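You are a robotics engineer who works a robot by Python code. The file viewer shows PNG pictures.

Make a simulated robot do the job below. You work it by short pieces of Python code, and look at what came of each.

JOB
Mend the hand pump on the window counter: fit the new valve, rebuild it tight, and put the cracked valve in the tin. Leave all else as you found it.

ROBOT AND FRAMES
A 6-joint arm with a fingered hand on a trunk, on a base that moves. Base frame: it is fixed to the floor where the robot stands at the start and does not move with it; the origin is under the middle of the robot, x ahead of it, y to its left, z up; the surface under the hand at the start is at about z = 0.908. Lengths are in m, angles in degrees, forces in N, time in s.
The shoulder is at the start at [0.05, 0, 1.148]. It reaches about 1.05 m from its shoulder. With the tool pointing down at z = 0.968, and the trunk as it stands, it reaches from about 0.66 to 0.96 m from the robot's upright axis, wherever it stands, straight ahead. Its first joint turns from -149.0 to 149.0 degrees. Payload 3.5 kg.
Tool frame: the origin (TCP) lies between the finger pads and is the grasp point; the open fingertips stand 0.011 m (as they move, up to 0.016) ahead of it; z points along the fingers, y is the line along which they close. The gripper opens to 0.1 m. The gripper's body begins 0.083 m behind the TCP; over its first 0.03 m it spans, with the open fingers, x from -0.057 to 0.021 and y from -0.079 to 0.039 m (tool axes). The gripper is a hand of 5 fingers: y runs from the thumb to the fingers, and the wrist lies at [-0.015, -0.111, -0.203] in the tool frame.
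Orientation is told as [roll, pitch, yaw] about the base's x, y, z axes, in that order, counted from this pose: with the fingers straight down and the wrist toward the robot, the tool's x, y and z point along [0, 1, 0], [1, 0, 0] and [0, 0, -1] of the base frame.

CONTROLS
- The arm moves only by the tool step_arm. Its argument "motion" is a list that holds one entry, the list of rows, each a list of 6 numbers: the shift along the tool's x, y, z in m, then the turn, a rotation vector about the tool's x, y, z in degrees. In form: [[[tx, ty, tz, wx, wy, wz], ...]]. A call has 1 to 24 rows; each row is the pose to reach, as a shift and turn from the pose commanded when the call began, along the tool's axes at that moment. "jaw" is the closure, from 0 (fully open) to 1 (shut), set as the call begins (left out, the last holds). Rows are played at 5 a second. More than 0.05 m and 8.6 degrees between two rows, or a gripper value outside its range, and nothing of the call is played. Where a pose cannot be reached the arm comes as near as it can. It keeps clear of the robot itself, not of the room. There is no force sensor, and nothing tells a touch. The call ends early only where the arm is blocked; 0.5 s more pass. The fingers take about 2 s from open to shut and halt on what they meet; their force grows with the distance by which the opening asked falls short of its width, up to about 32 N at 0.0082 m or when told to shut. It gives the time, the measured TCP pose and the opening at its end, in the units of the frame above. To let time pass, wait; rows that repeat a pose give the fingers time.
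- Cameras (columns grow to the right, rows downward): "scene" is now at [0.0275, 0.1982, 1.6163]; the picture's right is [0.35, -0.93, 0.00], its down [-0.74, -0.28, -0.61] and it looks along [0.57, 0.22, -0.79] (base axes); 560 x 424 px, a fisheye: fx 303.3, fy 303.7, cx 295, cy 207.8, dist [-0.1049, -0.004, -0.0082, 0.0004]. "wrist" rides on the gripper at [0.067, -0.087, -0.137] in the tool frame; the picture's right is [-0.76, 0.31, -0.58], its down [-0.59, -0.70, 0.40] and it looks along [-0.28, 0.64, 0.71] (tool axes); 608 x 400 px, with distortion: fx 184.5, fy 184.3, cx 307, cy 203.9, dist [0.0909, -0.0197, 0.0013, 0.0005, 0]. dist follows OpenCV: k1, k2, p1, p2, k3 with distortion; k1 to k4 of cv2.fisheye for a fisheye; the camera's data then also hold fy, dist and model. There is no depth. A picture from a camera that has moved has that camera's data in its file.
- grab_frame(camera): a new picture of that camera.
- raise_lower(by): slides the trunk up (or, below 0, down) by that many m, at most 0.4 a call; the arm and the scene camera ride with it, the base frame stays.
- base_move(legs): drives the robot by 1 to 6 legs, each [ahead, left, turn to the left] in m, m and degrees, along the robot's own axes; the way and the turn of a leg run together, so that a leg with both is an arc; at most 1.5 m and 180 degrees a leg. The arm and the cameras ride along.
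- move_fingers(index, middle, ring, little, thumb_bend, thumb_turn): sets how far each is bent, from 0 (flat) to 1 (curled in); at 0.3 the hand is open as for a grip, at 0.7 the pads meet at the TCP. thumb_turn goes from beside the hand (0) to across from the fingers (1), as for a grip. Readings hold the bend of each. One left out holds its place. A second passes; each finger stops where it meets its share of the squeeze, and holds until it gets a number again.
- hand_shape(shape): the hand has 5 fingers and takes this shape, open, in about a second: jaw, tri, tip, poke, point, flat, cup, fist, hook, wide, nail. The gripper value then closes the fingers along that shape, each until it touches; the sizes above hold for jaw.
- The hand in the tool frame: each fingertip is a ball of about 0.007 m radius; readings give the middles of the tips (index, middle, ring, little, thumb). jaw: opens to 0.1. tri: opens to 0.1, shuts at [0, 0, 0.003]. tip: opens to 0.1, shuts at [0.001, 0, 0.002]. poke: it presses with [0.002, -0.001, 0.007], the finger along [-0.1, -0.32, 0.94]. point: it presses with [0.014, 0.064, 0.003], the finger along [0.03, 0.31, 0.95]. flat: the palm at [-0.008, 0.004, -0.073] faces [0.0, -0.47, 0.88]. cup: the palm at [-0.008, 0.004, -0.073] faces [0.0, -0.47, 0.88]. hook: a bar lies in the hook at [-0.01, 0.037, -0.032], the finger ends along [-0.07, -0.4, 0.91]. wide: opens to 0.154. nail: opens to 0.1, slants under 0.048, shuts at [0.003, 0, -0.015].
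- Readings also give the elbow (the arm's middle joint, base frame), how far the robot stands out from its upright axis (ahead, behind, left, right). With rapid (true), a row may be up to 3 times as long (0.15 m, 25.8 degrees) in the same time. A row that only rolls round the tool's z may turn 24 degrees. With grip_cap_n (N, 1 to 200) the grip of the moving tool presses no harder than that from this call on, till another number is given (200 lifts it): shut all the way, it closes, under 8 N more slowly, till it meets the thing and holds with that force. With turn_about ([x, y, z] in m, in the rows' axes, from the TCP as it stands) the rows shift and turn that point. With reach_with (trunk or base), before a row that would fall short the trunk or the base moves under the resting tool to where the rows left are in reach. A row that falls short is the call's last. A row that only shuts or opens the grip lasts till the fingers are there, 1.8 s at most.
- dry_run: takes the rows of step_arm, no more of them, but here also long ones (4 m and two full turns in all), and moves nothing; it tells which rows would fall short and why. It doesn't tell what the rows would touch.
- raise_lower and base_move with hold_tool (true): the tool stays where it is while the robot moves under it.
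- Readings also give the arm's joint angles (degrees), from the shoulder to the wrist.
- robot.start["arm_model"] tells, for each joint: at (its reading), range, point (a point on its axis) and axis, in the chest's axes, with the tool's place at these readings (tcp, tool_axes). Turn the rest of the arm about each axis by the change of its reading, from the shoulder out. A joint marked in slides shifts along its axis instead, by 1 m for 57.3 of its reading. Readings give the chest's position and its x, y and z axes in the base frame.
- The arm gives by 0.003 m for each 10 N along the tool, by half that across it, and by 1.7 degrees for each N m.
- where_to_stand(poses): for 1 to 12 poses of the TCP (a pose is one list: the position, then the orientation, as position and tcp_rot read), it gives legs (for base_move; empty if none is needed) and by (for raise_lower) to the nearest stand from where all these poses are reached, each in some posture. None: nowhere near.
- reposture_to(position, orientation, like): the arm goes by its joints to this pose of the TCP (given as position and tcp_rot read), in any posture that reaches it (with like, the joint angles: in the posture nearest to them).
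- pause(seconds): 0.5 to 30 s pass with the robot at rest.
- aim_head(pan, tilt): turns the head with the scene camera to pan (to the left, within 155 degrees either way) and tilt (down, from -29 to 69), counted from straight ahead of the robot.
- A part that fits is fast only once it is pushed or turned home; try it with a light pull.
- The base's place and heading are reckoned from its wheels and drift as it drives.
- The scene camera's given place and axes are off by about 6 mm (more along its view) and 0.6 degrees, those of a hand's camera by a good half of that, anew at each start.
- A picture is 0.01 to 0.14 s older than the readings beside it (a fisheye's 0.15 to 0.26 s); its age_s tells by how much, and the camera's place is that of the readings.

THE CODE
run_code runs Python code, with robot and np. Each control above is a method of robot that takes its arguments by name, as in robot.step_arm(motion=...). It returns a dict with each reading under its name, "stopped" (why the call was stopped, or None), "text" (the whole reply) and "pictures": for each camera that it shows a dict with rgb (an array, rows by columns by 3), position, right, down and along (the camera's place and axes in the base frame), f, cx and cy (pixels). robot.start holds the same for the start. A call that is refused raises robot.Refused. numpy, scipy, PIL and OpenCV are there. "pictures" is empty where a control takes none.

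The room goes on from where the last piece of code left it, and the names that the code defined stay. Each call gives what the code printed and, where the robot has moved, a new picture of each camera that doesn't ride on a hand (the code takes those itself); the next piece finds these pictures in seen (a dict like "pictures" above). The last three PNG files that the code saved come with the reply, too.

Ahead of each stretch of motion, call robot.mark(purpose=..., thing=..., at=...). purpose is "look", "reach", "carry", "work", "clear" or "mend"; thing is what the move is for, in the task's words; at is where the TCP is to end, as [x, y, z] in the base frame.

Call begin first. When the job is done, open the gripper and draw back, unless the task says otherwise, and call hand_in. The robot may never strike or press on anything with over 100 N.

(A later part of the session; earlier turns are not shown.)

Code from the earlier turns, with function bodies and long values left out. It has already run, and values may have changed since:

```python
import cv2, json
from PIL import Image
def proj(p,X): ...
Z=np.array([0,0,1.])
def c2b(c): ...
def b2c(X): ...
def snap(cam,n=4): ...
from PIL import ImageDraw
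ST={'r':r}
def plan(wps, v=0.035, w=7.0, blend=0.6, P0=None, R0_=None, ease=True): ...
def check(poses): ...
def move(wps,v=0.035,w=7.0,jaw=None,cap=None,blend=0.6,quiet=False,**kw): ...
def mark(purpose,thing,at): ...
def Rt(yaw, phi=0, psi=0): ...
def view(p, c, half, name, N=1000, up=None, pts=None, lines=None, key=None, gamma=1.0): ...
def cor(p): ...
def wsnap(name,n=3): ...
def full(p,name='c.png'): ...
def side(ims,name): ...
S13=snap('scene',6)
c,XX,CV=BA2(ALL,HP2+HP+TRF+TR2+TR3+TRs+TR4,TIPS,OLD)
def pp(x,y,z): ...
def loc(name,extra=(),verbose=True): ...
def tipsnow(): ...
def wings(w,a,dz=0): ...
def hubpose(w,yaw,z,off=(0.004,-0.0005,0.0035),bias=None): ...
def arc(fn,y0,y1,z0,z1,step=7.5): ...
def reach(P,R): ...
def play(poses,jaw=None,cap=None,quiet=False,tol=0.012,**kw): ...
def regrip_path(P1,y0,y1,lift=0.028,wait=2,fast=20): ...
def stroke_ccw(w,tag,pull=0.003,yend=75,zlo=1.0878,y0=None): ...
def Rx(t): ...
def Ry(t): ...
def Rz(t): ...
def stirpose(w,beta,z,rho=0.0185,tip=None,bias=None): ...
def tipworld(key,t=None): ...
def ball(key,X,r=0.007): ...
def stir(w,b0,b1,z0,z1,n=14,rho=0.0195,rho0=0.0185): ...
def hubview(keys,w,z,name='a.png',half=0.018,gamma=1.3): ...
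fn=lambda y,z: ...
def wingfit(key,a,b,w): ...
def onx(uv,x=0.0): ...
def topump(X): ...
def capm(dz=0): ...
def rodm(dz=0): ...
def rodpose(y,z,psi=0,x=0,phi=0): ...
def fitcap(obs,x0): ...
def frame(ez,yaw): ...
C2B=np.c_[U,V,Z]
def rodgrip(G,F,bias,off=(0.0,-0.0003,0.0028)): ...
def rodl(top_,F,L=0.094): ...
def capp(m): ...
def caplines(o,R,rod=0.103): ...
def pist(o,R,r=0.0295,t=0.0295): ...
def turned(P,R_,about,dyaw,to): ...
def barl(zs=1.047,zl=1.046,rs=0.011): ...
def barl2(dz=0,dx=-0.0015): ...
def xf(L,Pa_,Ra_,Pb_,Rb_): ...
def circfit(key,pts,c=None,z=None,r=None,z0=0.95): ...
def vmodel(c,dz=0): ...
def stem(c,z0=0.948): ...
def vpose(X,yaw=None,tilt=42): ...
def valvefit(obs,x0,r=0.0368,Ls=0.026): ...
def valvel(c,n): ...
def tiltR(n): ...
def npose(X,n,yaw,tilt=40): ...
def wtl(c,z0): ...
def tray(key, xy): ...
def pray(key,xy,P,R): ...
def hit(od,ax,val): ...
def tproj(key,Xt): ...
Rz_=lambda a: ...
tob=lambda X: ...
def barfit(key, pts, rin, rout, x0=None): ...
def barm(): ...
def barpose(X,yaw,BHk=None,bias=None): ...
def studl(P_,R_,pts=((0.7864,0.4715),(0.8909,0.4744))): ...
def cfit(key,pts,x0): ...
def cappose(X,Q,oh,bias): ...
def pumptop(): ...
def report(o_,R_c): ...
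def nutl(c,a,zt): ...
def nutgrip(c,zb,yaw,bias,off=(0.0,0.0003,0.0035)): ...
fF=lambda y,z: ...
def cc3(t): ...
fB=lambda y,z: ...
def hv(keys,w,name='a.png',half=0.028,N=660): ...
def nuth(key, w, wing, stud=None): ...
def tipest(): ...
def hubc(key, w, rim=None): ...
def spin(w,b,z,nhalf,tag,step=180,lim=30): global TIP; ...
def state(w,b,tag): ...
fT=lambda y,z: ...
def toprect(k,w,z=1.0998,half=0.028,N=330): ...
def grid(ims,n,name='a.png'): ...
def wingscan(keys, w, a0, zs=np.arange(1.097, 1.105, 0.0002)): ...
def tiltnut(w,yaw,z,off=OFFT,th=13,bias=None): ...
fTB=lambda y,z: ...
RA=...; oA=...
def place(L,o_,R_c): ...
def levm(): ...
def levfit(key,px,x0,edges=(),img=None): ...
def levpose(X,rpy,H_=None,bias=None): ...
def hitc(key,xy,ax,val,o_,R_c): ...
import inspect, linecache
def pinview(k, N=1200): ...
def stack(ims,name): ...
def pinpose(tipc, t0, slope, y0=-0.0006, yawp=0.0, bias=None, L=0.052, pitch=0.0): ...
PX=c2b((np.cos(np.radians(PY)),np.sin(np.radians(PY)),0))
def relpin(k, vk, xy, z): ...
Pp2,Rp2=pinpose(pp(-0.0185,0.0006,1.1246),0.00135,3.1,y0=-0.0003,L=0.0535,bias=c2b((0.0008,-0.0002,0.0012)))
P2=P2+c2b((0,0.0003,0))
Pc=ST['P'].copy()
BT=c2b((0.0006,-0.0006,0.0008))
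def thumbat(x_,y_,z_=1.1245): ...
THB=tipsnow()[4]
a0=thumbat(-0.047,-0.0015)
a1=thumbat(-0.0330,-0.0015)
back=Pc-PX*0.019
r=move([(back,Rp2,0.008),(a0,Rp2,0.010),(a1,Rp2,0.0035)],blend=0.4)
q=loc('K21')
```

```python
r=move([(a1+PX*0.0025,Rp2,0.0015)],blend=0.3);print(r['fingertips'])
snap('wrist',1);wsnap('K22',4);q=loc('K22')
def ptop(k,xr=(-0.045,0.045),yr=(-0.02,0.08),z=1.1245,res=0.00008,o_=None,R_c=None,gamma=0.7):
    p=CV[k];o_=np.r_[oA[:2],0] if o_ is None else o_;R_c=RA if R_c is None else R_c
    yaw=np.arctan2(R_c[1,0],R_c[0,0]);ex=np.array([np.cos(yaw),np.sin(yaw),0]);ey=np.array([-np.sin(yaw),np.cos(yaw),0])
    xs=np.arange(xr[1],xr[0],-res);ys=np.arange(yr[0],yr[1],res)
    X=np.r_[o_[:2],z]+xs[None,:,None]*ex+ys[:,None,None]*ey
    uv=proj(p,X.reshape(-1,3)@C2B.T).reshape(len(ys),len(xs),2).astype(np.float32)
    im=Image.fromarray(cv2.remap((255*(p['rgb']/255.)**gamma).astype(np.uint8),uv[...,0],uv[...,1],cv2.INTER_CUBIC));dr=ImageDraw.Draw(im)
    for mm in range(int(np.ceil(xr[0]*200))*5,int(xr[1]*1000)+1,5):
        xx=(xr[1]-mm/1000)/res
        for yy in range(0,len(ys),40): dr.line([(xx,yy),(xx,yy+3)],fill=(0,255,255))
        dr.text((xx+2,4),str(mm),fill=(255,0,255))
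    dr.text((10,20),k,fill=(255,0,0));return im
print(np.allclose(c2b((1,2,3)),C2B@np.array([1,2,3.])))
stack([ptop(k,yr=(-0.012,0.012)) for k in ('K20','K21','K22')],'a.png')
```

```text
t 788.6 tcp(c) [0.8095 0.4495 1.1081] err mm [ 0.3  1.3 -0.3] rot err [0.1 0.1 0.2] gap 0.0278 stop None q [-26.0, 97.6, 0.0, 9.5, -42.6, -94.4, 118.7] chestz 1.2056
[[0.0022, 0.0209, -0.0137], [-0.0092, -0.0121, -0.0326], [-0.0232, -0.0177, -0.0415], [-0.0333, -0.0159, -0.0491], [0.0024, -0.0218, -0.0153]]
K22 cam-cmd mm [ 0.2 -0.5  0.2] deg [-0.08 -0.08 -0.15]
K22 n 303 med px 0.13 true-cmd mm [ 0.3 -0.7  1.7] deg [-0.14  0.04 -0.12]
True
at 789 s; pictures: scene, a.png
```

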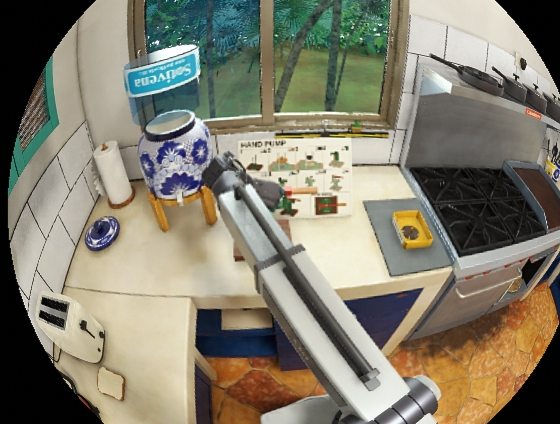

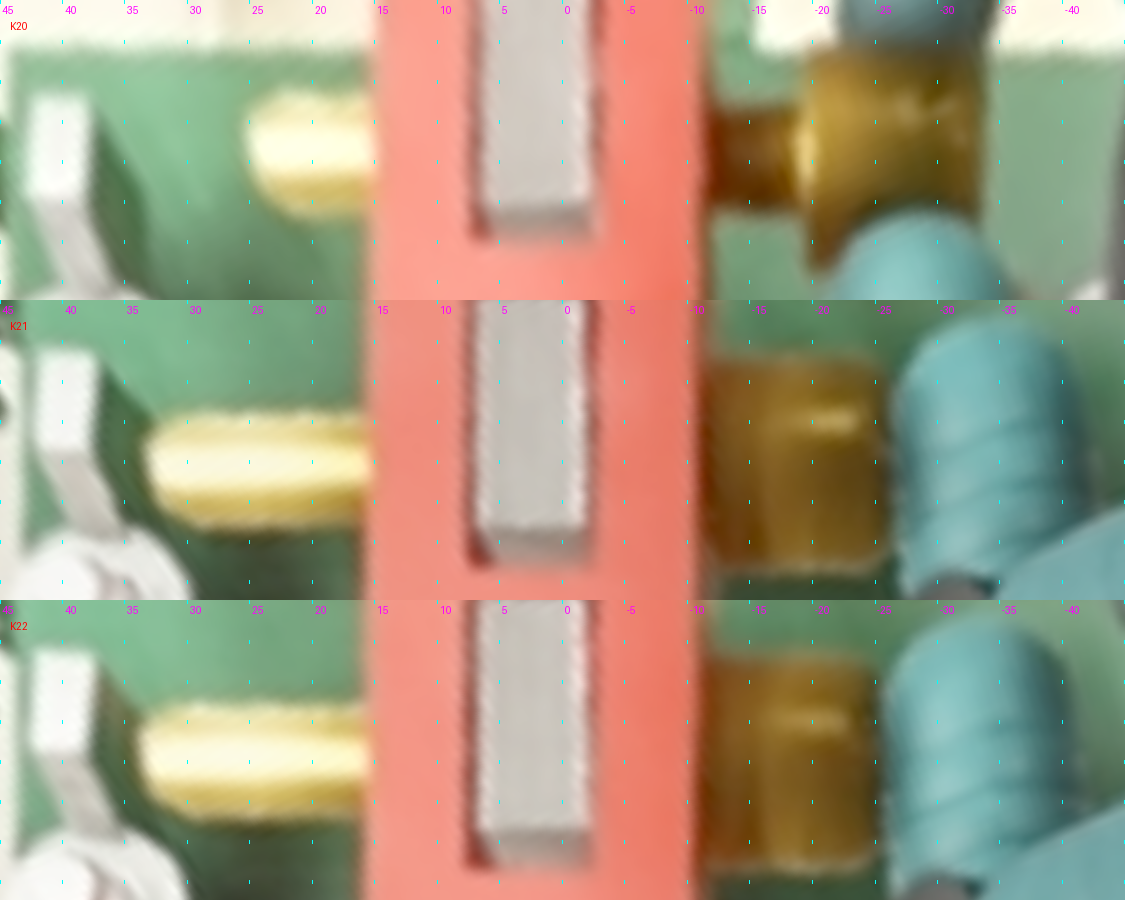

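```python
r=move([(a1+PX*0.0055,Rp2,0.0015)],blend=0.3);print(r['fingertips'])
snap('wrist',1);wsnap('K23',4);q=loc('K23')
stack([ptop(k,yr=(-0.012,0.012)) for k in ('K21','K22','K23')],'a.png')
stack([ptop(k,yr=(0.048,0.072)) for k in ('K11','K12','K20','K23')],'b.png')
```

```text
t 789.9 tcp(c) [0.8115 0.4478 1.11  ] err mm [-0.6 -0.4  1.6] rot err [-0.  -0.1  0.1] gap 0.0271 stop None q [-25.9, 97.5, 0.0, 9.5, -42.7, -94.3, 118.9] chestz 1.2055
[[0.0022, 0.0209, -0.0137], [-0.0092, -0.0121, -0.0326], [-0.0232, -0.0177, -0.0415], [-0.0333, -0.0159, -0.0491], [0.0015, -0.0219, -0.0147]]
K23 cam-cmd mm [-1.5 -1.1  1.3] deg [-0.08 -0.07  0.21]
K23 n 304 med px 0.12 true-cmd mm [-1.5 -1.4  2.4] deg [-0.14 -0.03  0.2 ]
at 790 s; pictures: scene, a.png, b.png
```

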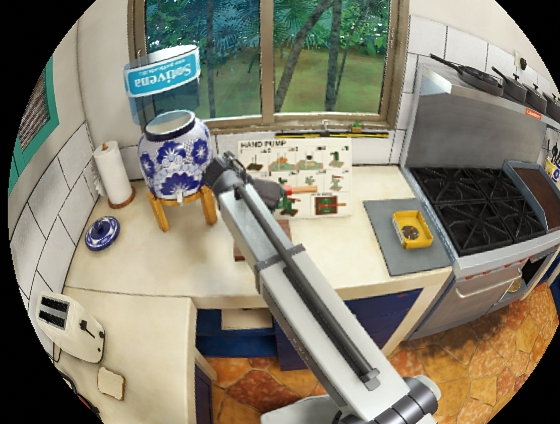

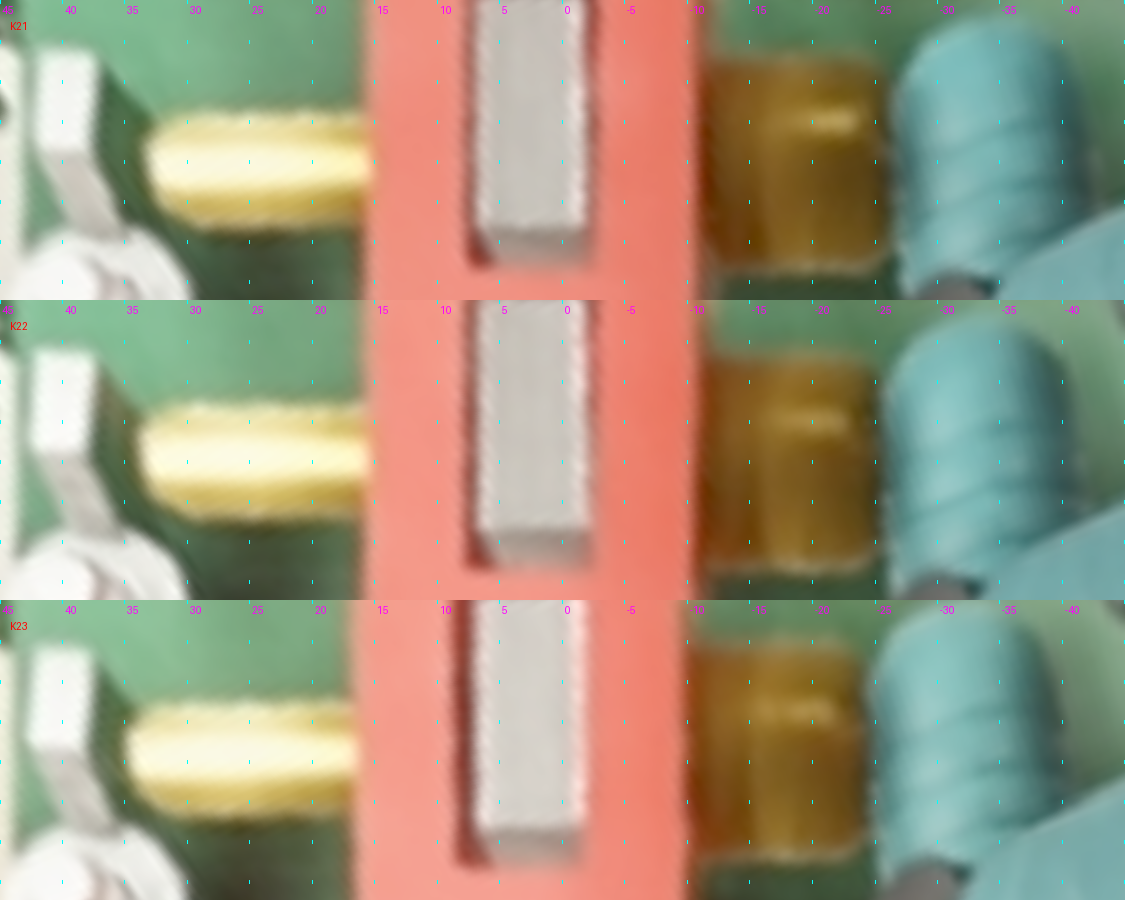

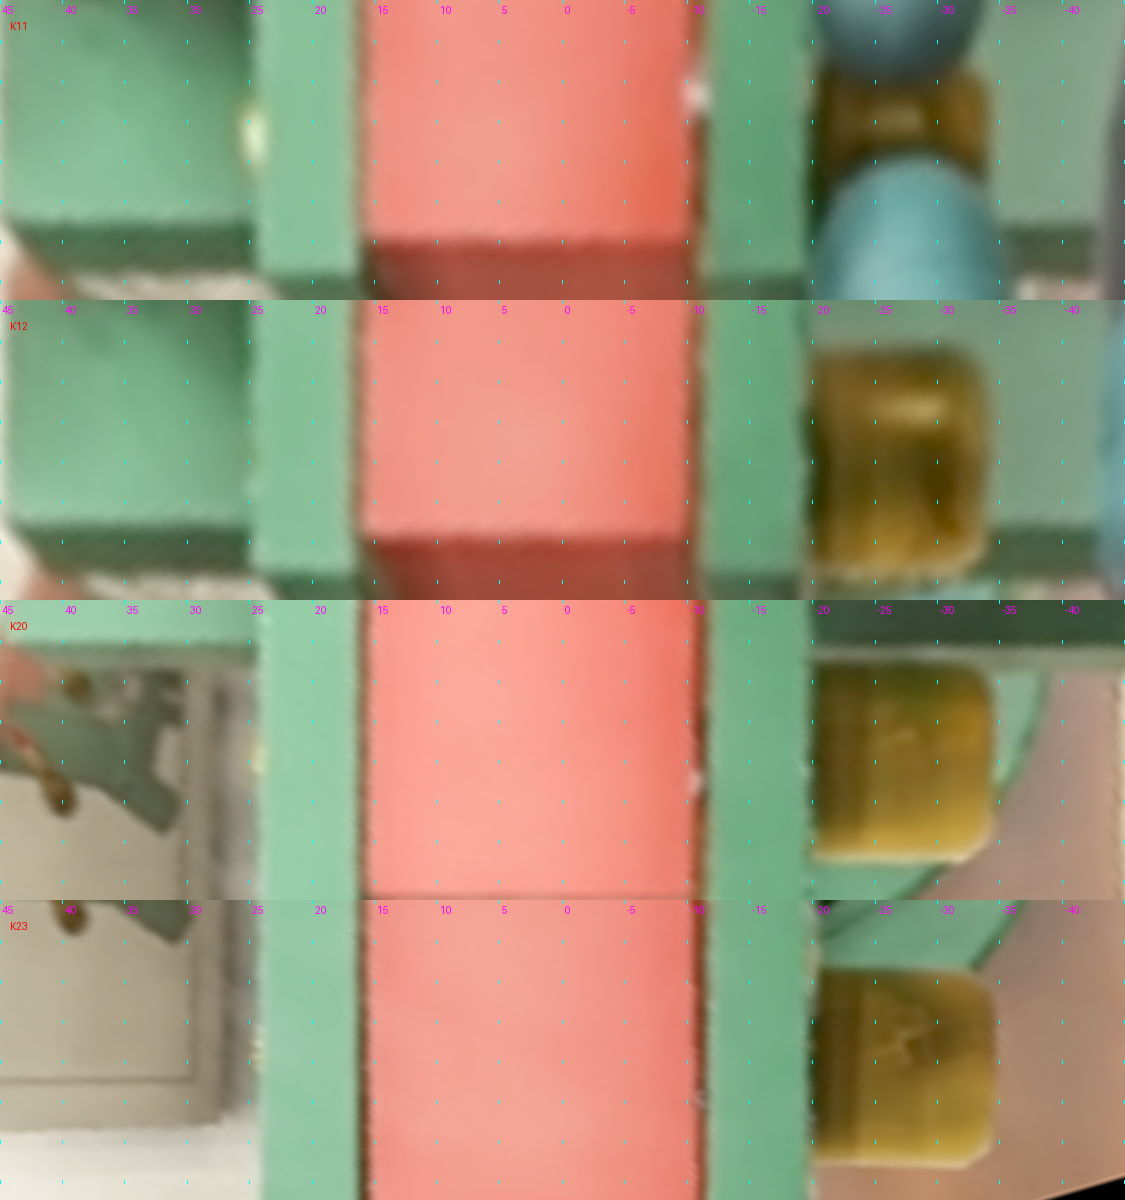

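```python
b0=thumbat(-0.052,0.002);b1=thumbat(-0.052,0.0578);b2=thumbat(-0.0370,0.0580,1.1242)
mark('work','press the pivot pin home',b2)
r=move([(b0,Rp2,0.009),(b1,Rp2,0.018),(thumbat(-0.045,0.0580,1.1242),Rp2,0.005),(b2,Rp2,0.002)],blend=0.4);print(r['fingertips'])
snap('wrist',1);wsnap('K24',4);q=loc('K24')
stack([ptop(k,yr=(0.048,0.072)) for k in ('K11','K12','K24')],'b.png')
view(q,pp(-0.005,0.03,1.124),0.06,'a.png',N=1100,key='K24',gamma=0.8,lines=caplines(oA,RA,0.054))
```

```text
t 793.0 tcp(c) [0.8025 0.5086 1.1087] err mm [-0.9  0.8  0.6] rot err [-0. -0.  0.] gap 0.0279 stop None q [-30.9, 97.2, 0.0, 10.7, -43.0, -97.5, 122.8] chestz 1.2055
[[0.0022, 0.0209, -0.0137], [-0.0092, -0.0121, -0.0326], [-0.0232, -0.0177, -0.0415], [-0.0333, -0.0159, -0.0491], [0.001, -0.0219, -0.0162]]
K24 cam-cmd mm [-0.2  0.3  1.1] deg [-0.08 -0.03  0.15]
K24 n 357 med px 0.13 true-cmd mm [-0.6 -0.2  1.4] deg [-0.17  0.03  0.12]
at 793 s; pictures: scene, b.png, a.png
```

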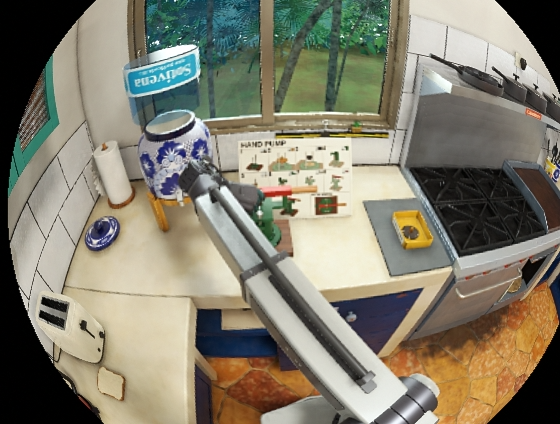

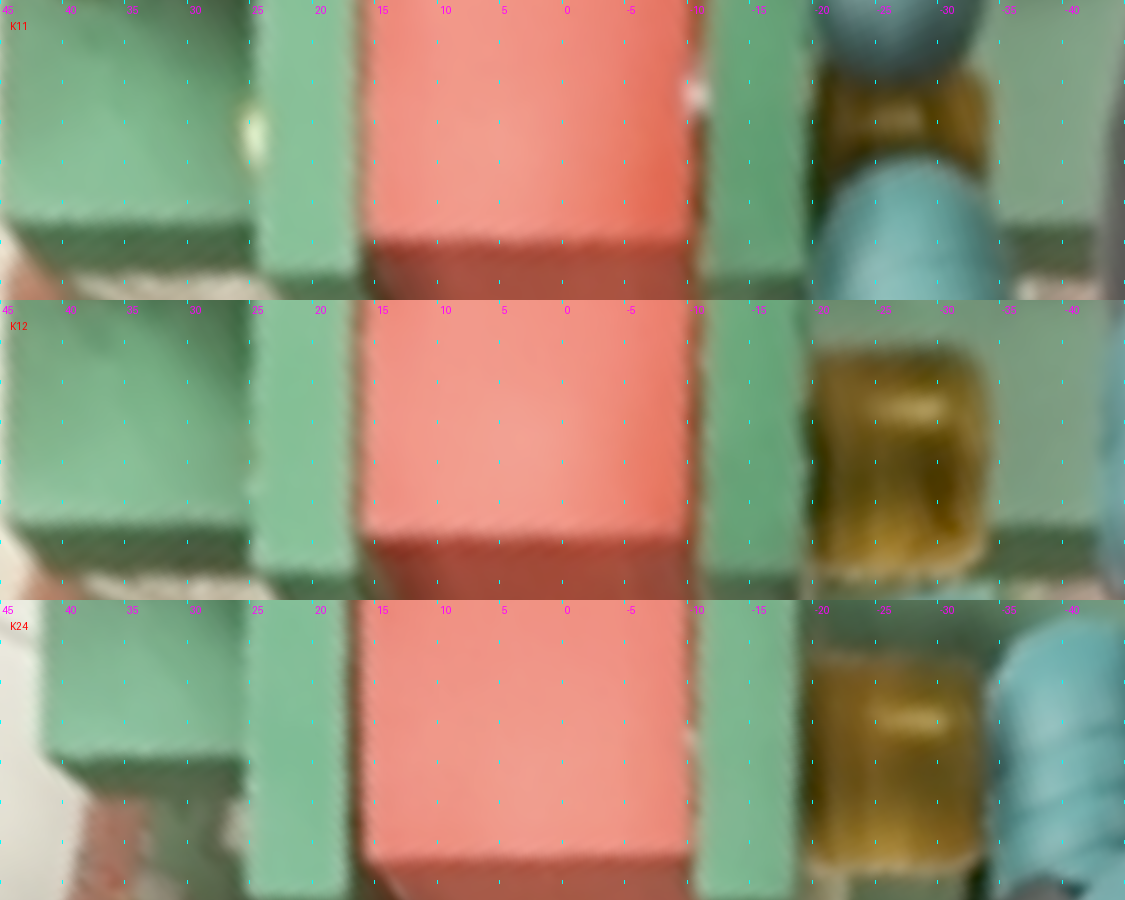

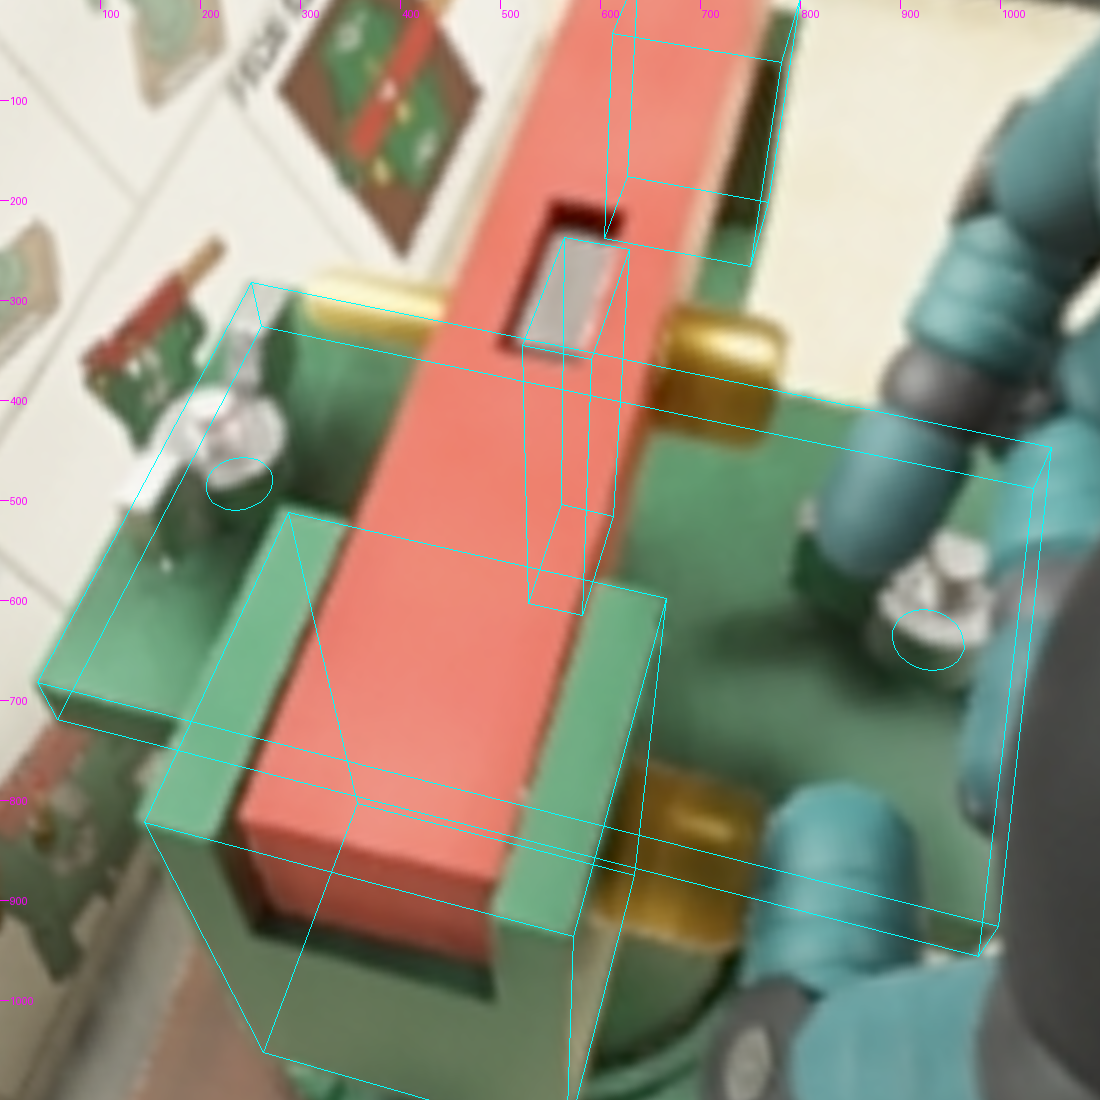

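```python
Pend=c2b((0.665,0.47,1.17));Rend=Rt(-90,25)
mark('clear','hand pump',Pend)
P0=ST['P'].copy()
ps=plan([(P0-PX*0.012,Rp2,0.007),(P0-PX*0.04+Z*0.005,Rp2,0.018),(Pend,Rend,0.026)],blend=0.6);print(check(ps))
play(ps[:4],quiet=True)
r=play(ps[4:],jaw=0.0,cap=200);print(r['fingertips'],r['finger_gap'])
snap('wrist',1);wsnap('K25',5);q=loc('K25')
full(q,'a.png')
view(q,pp(-0.005,0.01,1.09),0.11,'b.png',N=1200,key='K25',gamma=0.85)
S=snap('scene',6);Image.fromarray(S['rgb']).resize((1400,1060),Image.LANCZOS).save('c.png')
```

```text
rows 10; pan -35..-31 lift 97..105 slide 3.2..10.5 r4 -45..-43 pitch -104..-98 r6 121..123
t 796.1 tcp(c) [0.6639 0.4712 1.1705] err mm [-1.1  1.2  0.5] rot err [-0.1  0.  -0.1] gap 0.0999 stop None q [-35.3, 105.4, 0.0, 3.3, -45.2, -104.7, 120.7] chestz 1.2054
[[0.0005, 0.0543, 0.0], [-0.0089, -0.0123, -0.0318], [-0.0232, -0.0177, -0.0415], [-0.0333, -0.0159, -0.0491], [-0.0001, -0.0578, 0.0027]] 0.0999
K25 cam-cmd mm [0.6 0.3 1.9] deg [-0.25 -0.01 -0.03]
K25 n 214 med px 0.12 true-cmd mm [-0.4 -0.1  2.1] deg [-0.25  0.05  0.03]
at 796 s; pictures: scene, a.png, b.png, c.png
```

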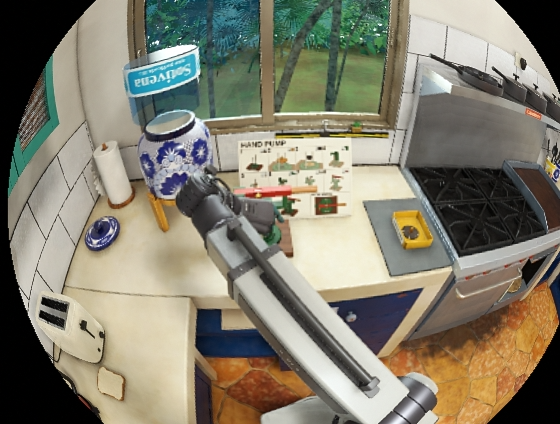

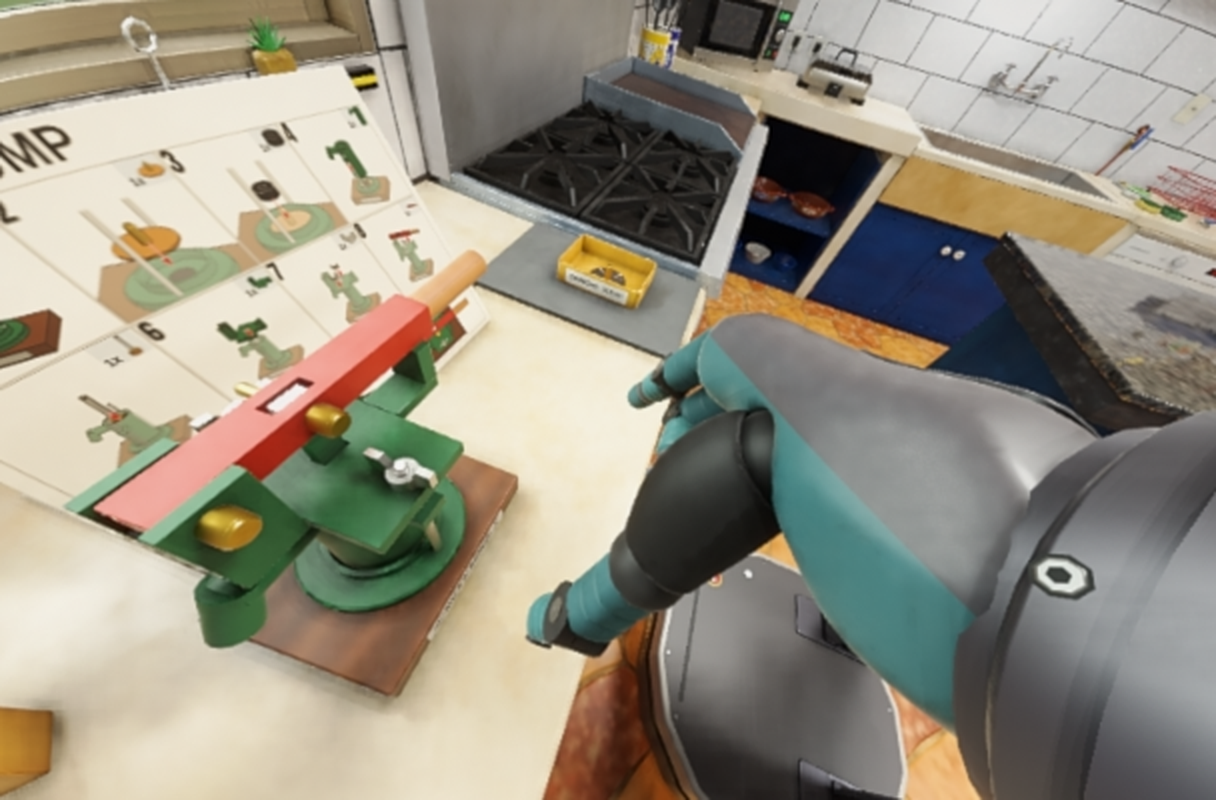

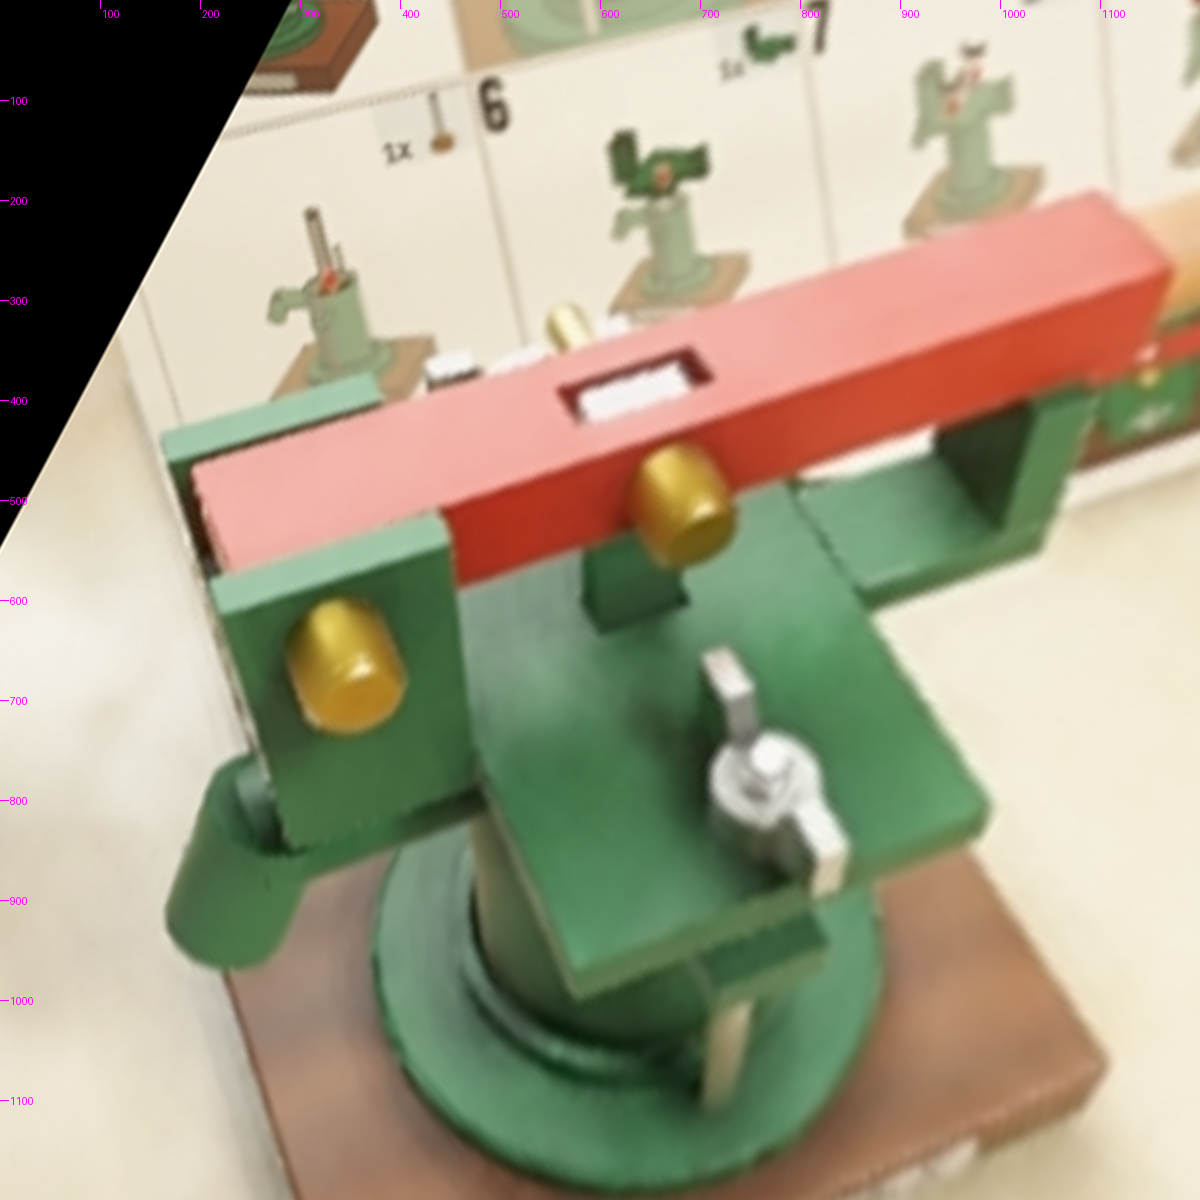

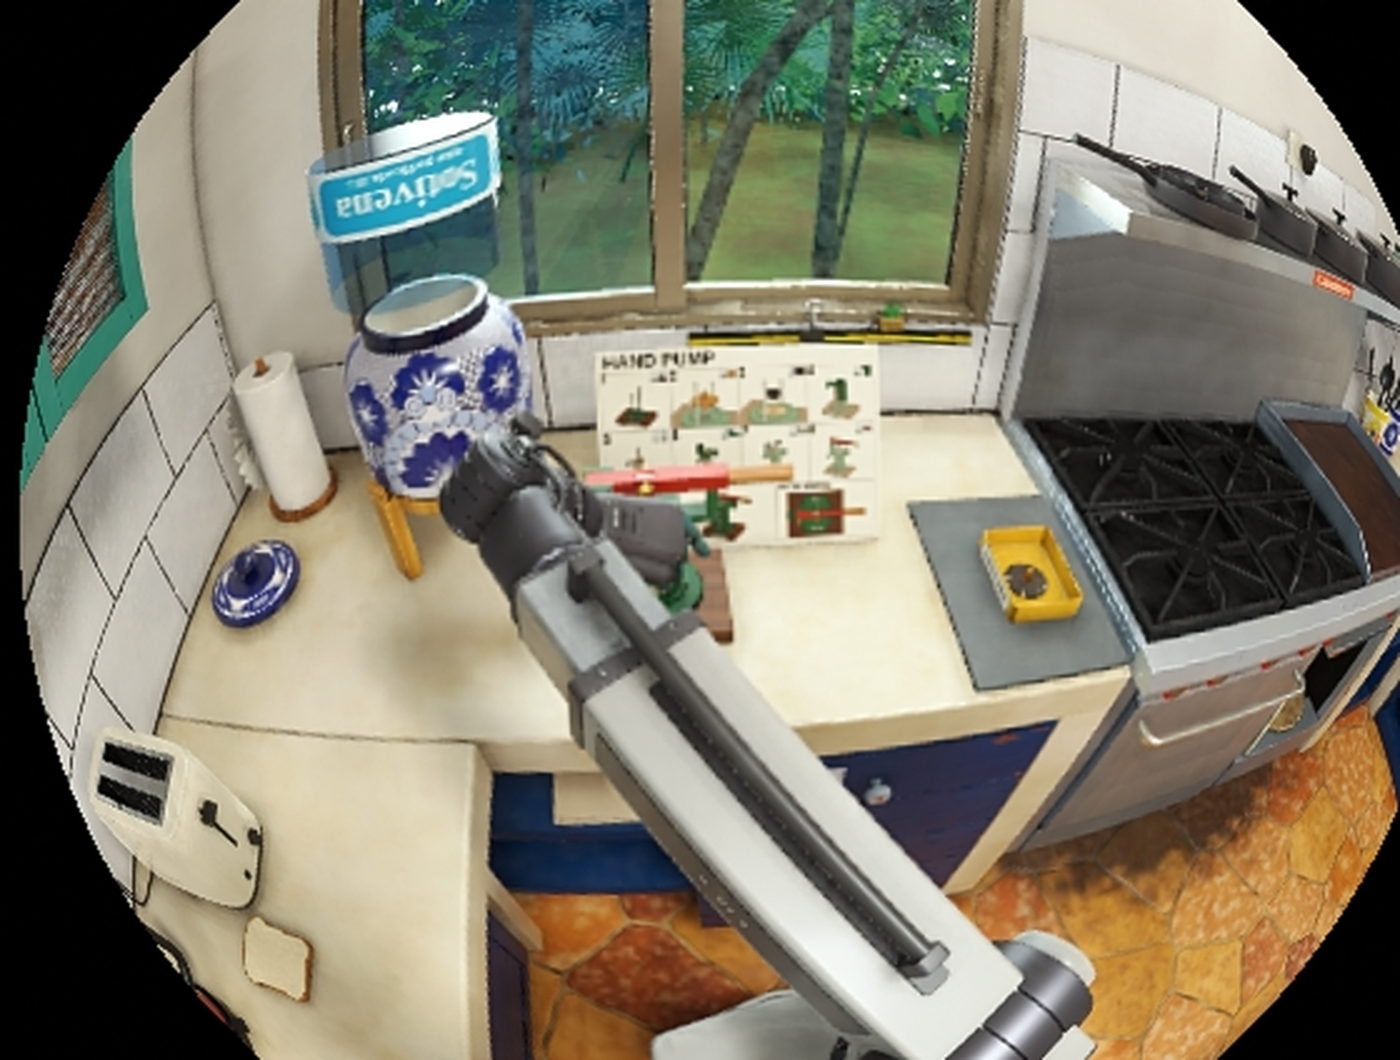

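```python
def sheet(lst,name,N=420,n=3,half=0.028,gamma=0.9):
    ims=[]
    for k,c_ in lst:
        im=view(CV[k],c_,half,None,N=N,key='n'+k,gamma=gamma);ImageDraw.Draw(im).text((N-50,N-15),k,fill=(255,255,0));ims.append(im)
    o=Image.new('RGB',(N*n,N*((len(ims)+n-1)//n)))
    for i,im in enumerate(ims):o.paste(im,(N*(i%n),N*(i//n)))
    o.save(name)
F0=np.array([0.8307-0.052,0.4757+0.0008,1.09]);F1_=pp(-0.052,0,1.09)
sheet([('W3',F0),('G5',F0),('G10',F0),('L1',F0),('L2',F0),('W4',F0)],'a.png',N=450)
sheet([('K25',F1_),('K7',F1_),('K8',F1_),('G0',F1_),('K1',F1_),('K17',F1_)],'b.png',N=450)
idx=[k for k in sorted([k for k in linecache.cache if k.startswith('code') and k[4:].isdigit()],key=lambda s:int(s[4:])) if any(("'E%d'"%j) in ''.join(linecache.cache[k][2]) for j in range(18,44))]
print(idx)
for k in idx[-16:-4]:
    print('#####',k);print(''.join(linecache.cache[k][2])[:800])
```

```text
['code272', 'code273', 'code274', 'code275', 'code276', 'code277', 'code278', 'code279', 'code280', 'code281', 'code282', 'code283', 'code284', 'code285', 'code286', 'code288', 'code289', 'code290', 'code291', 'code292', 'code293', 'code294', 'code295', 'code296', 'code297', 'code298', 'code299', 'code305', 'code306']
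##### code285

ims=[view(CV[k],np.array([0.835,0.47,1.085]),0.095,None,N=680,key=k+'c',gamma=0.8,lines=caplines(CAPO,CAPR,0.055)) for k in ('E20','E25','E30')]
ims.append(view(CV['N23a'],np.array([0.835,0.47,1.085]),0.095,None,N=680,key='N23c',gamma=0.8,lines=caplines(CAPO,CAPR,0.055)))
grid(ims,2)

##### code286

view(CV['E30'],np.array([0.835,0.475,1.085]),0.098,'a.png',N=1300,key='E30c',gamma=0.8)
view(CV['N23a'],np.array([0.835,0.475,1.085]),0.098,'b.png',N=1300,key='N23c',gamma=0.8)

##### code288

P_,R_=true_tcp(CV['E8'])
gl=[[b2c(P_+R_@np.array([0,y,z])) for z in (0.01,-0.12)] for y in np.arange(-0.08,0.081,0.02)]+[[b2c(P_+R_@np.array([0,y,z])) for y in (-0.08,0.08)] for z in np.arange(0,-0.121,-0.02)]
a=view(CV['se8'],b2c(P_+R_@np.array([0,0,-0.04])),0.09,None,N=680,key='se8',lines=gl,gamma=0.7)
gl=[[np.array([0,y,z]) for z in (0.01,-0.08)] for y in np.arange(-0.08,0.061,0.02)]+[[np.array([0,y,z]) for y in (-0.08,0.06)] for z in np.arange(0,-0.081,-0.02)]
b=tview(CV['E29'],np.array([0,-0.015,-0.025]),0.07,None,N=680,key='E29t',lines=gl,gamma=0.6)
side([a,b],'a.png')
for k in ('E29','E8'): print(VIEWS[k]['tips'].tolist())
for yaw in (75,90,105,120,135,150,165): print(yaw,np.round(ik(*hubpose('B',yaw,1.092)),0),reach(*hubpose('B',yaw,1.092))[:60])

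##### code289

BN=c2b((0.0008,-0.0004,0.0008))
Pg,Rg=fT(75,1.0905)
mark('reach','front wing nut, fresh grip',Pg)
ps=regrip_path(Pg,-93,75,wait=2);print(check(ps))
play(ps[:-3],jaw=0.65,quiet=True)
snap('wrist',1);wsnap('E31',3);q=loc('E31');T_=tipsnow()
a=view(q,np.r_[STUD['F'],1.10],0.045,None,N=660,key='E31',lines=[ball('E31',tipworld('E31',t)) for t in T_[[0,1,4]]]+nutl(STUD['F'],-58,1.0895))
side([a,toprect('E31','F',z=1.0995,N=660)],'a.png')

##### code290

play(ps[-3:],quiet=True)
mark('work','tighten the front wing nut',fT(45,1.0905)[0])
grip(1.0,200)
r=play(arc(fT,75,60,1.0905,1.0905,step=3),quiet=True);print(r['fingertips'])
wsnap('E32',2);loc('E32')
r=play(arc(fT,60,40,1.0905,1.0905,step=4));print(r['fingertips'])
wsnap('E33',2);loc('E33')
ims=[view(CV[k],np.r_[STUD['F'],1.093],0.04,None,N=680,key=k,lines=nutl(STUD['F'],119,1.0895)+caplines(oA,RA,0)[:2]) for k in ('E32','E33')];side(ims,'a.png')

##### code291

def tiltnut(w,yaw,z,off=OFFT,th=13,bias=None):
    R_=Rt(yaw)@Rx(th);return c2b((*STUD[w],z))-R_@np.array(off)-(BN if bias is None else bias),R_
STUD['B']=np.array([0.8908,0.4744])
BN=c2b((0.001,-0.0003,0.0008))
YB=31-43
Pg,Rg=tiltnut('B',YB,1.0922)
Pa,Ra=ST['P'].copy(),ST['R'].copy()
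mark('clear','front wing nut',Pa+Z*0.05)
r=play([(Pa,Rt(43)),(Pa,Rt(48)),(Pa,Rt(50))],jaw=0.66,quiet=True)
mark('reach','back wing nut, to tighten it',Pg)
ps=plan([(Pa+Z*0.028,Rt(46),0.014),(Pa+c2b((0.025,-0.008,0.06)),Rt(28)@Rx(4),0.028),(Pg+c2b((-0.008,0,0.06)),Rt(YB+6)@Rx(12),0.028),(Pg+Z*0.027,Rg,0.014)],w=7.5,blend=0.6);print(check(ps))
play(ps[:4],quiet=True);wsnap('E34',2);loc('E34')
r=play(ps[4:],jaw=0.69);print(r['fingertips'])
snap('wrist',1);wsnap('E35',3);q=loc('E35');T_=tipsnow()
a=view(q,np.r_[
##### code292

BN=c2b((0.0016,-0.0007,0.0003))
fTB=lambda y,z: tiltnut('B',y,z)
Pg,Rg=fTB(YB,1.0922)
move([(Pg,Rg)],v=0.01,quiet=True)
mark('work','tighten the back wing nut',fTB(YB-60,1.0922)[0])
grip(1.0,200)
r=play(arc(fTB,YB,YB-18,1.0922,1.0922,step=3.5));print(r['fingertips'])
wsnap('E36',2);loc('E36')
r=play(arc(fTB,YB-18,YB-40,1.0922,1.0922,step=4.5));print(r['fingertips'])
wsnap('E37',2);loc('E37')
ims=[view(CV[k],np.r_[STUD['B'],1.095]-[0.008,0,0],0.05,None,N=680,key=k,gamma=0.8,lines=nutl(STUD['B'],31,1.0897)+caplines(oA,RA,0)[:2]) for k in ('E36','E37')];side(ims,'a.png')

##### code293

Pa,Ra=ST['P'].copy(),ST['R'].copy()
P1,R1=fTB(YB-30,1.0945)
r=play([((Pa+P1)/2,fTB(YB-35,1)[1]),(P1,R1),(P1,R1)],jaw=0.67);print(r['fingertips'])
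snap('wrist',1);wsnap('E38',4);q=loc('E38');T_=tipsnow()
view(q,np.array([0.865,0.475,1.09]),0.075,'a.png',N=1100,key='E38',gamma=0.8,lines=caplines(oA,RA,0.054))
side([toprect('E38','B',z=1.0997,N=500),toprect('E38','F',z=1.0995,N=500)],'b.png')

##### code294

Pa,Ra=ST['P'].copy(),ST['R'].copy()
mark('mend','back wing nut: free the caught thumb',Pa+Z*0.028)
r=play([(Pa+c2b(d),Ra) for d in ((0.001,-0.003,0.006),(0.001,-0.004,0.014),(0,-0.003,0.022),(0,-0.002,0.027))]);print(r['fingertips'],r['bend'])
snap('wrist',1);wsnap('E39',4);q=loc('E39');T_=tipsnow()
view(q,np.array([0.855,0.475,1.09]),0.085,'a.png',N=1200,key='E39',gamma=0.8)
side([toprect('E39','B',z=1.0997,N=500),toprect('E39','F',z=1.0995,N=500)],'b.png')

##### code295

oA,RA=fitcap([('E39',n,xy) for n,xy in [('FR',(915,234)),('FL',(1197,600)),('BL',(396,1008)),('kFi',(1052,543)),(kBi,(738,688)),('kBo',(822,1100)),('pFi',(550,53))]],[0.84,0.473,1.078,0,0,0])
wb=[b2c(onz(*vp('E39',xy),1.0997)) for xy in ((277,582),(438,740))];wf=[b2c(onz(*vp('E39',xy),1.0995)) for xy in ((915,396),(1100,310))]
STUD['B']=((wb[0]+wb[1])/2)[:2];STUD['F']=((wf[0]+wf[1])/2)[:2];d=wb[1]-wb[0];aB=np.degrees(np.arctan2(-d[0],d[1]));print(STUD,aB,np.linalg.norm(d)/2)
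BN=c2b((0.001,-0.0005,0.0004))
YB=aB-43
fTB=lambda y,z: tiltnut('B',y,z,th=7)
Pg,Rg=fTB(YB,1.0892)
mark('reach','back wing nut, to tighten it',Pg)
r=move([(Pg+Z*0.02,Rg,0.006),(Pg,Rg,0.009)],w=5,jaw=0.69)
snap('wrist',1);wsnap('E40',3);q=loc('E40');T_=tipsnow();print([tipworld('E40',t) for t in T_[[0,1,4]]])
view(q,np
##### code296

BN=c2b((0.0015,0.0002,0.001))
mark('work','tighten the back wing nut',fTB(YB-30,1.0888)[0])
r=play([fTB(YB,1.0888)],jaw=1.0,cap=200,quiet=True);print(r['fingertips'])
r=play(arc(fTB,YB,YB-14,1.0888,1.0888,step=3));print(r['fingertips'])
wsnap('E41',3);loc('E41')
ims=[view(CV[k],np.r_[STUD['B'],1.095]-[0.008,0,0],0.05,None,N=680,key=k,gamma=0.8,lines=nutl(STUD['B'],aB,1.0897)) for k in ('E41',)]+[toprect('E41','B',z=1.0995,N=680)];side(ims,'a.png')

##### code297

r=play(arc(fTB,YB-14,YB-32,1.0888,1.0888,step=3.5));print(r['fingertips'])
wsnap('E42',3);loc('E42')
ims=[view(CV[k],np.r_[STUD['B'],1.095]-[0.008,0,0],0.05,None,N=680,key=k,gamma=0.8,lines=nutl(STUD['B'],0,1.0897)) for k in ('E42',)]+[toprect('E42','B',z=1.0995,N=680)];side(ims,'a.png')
at 796 s; pictures: a.png, b.png
```

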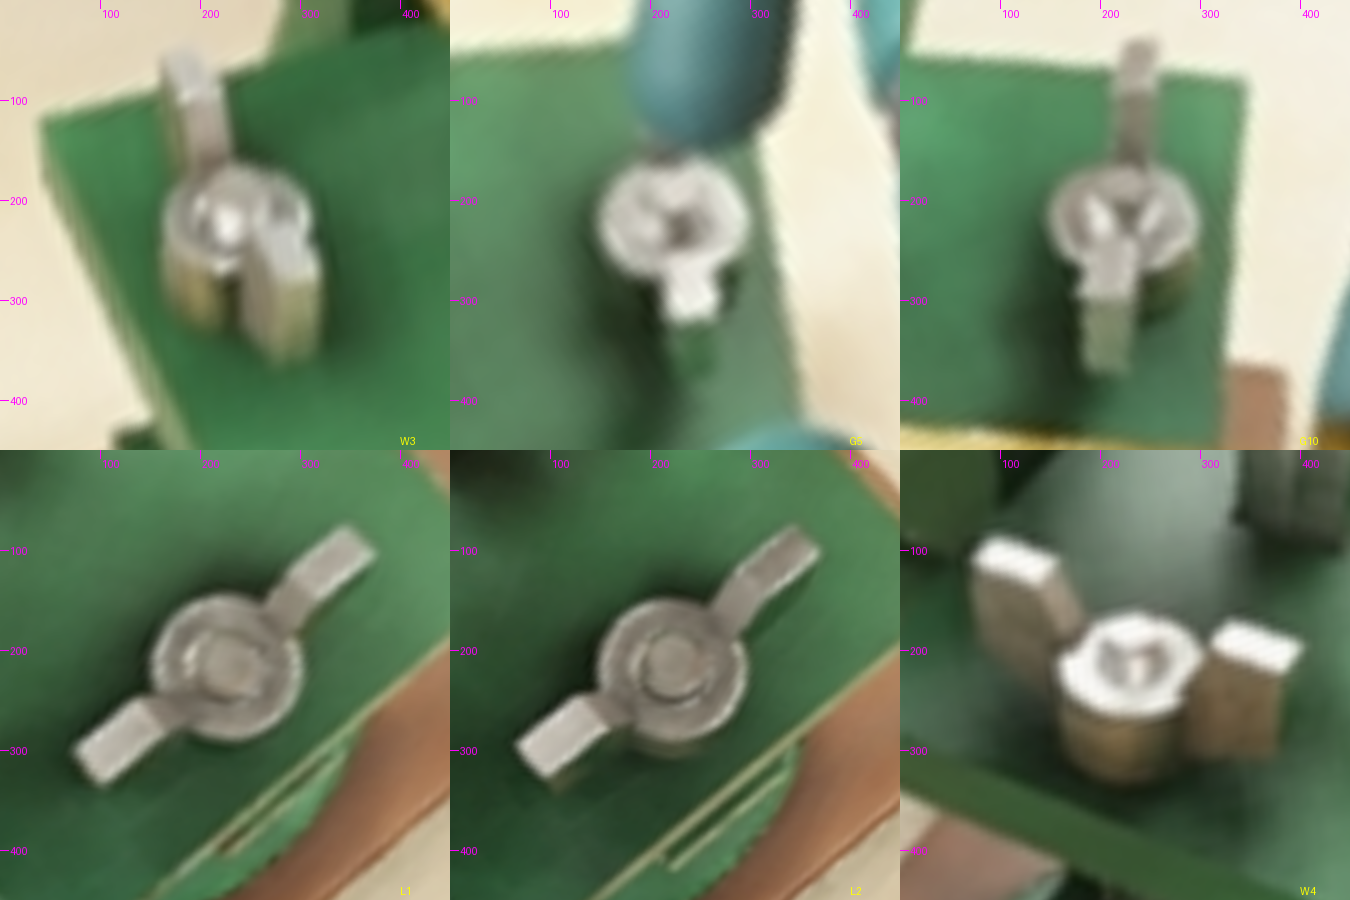

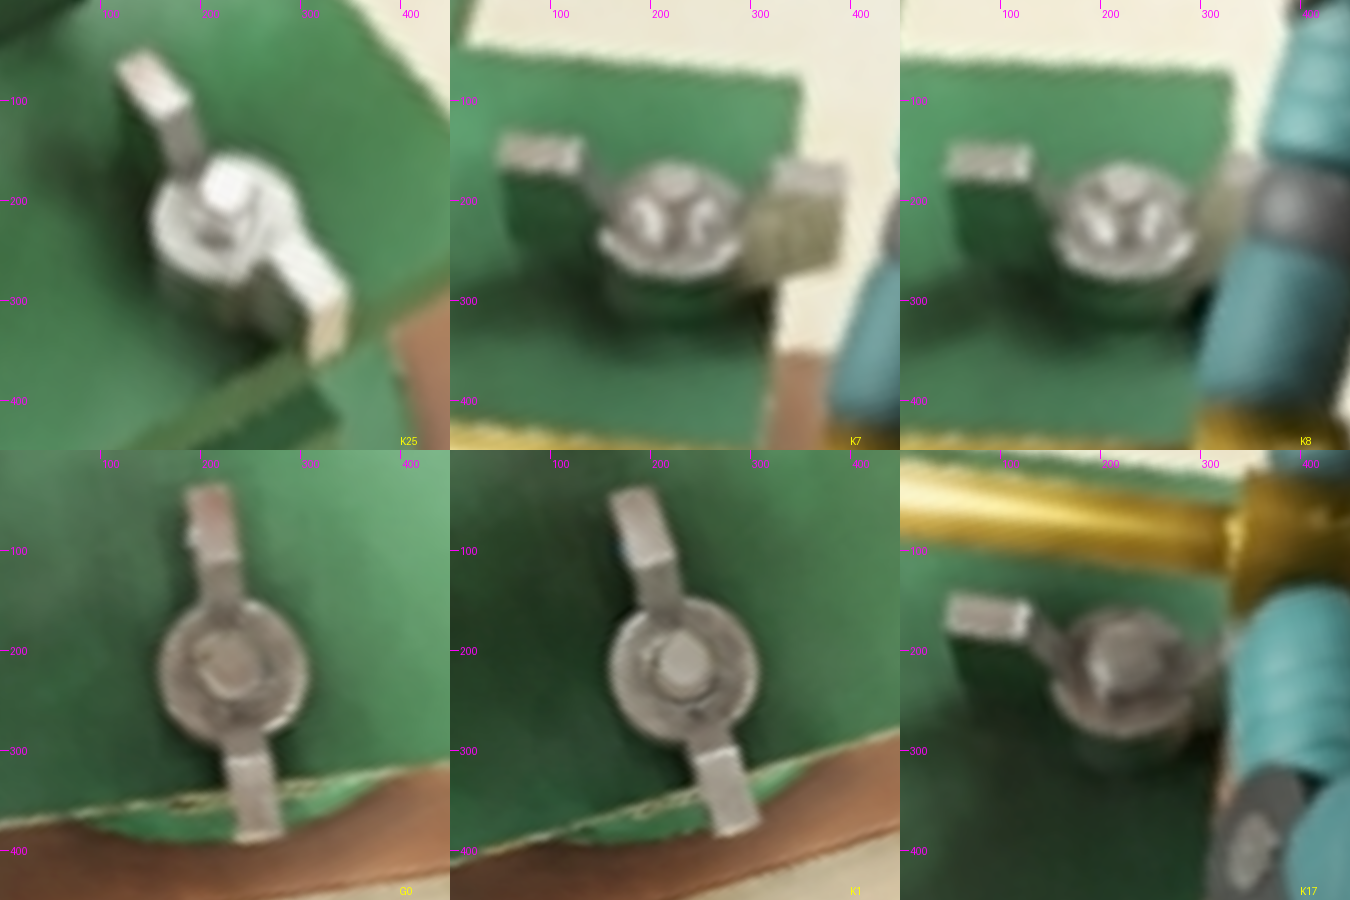

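```python
B0=np.array([0.8307+0.052,0.4757-0.0008,1.09]);B1_=pp(0.052,0,1.09)
sheet([('G6',B0),('G7',B0),('L2',B0),('K12',B1_),('K11',B1_),('K1',B1_)],'a.png',N=430)
q0=cor(S13);q1=cor(S)
side([view(q0,(0.85,0.45,0.98),0.75,None,N=800),view(q1,(0.85,0.45,0.98),0.75,None,N=800)],'b.png')
stack([ptop(k,yr=(-0.012,0.075),res=0.0001,xr=(-0.05,0.05)) for k in ('K25',)],'c.png')
```

```text
at 796 s; pictures: a.png, b.png, c.png
```

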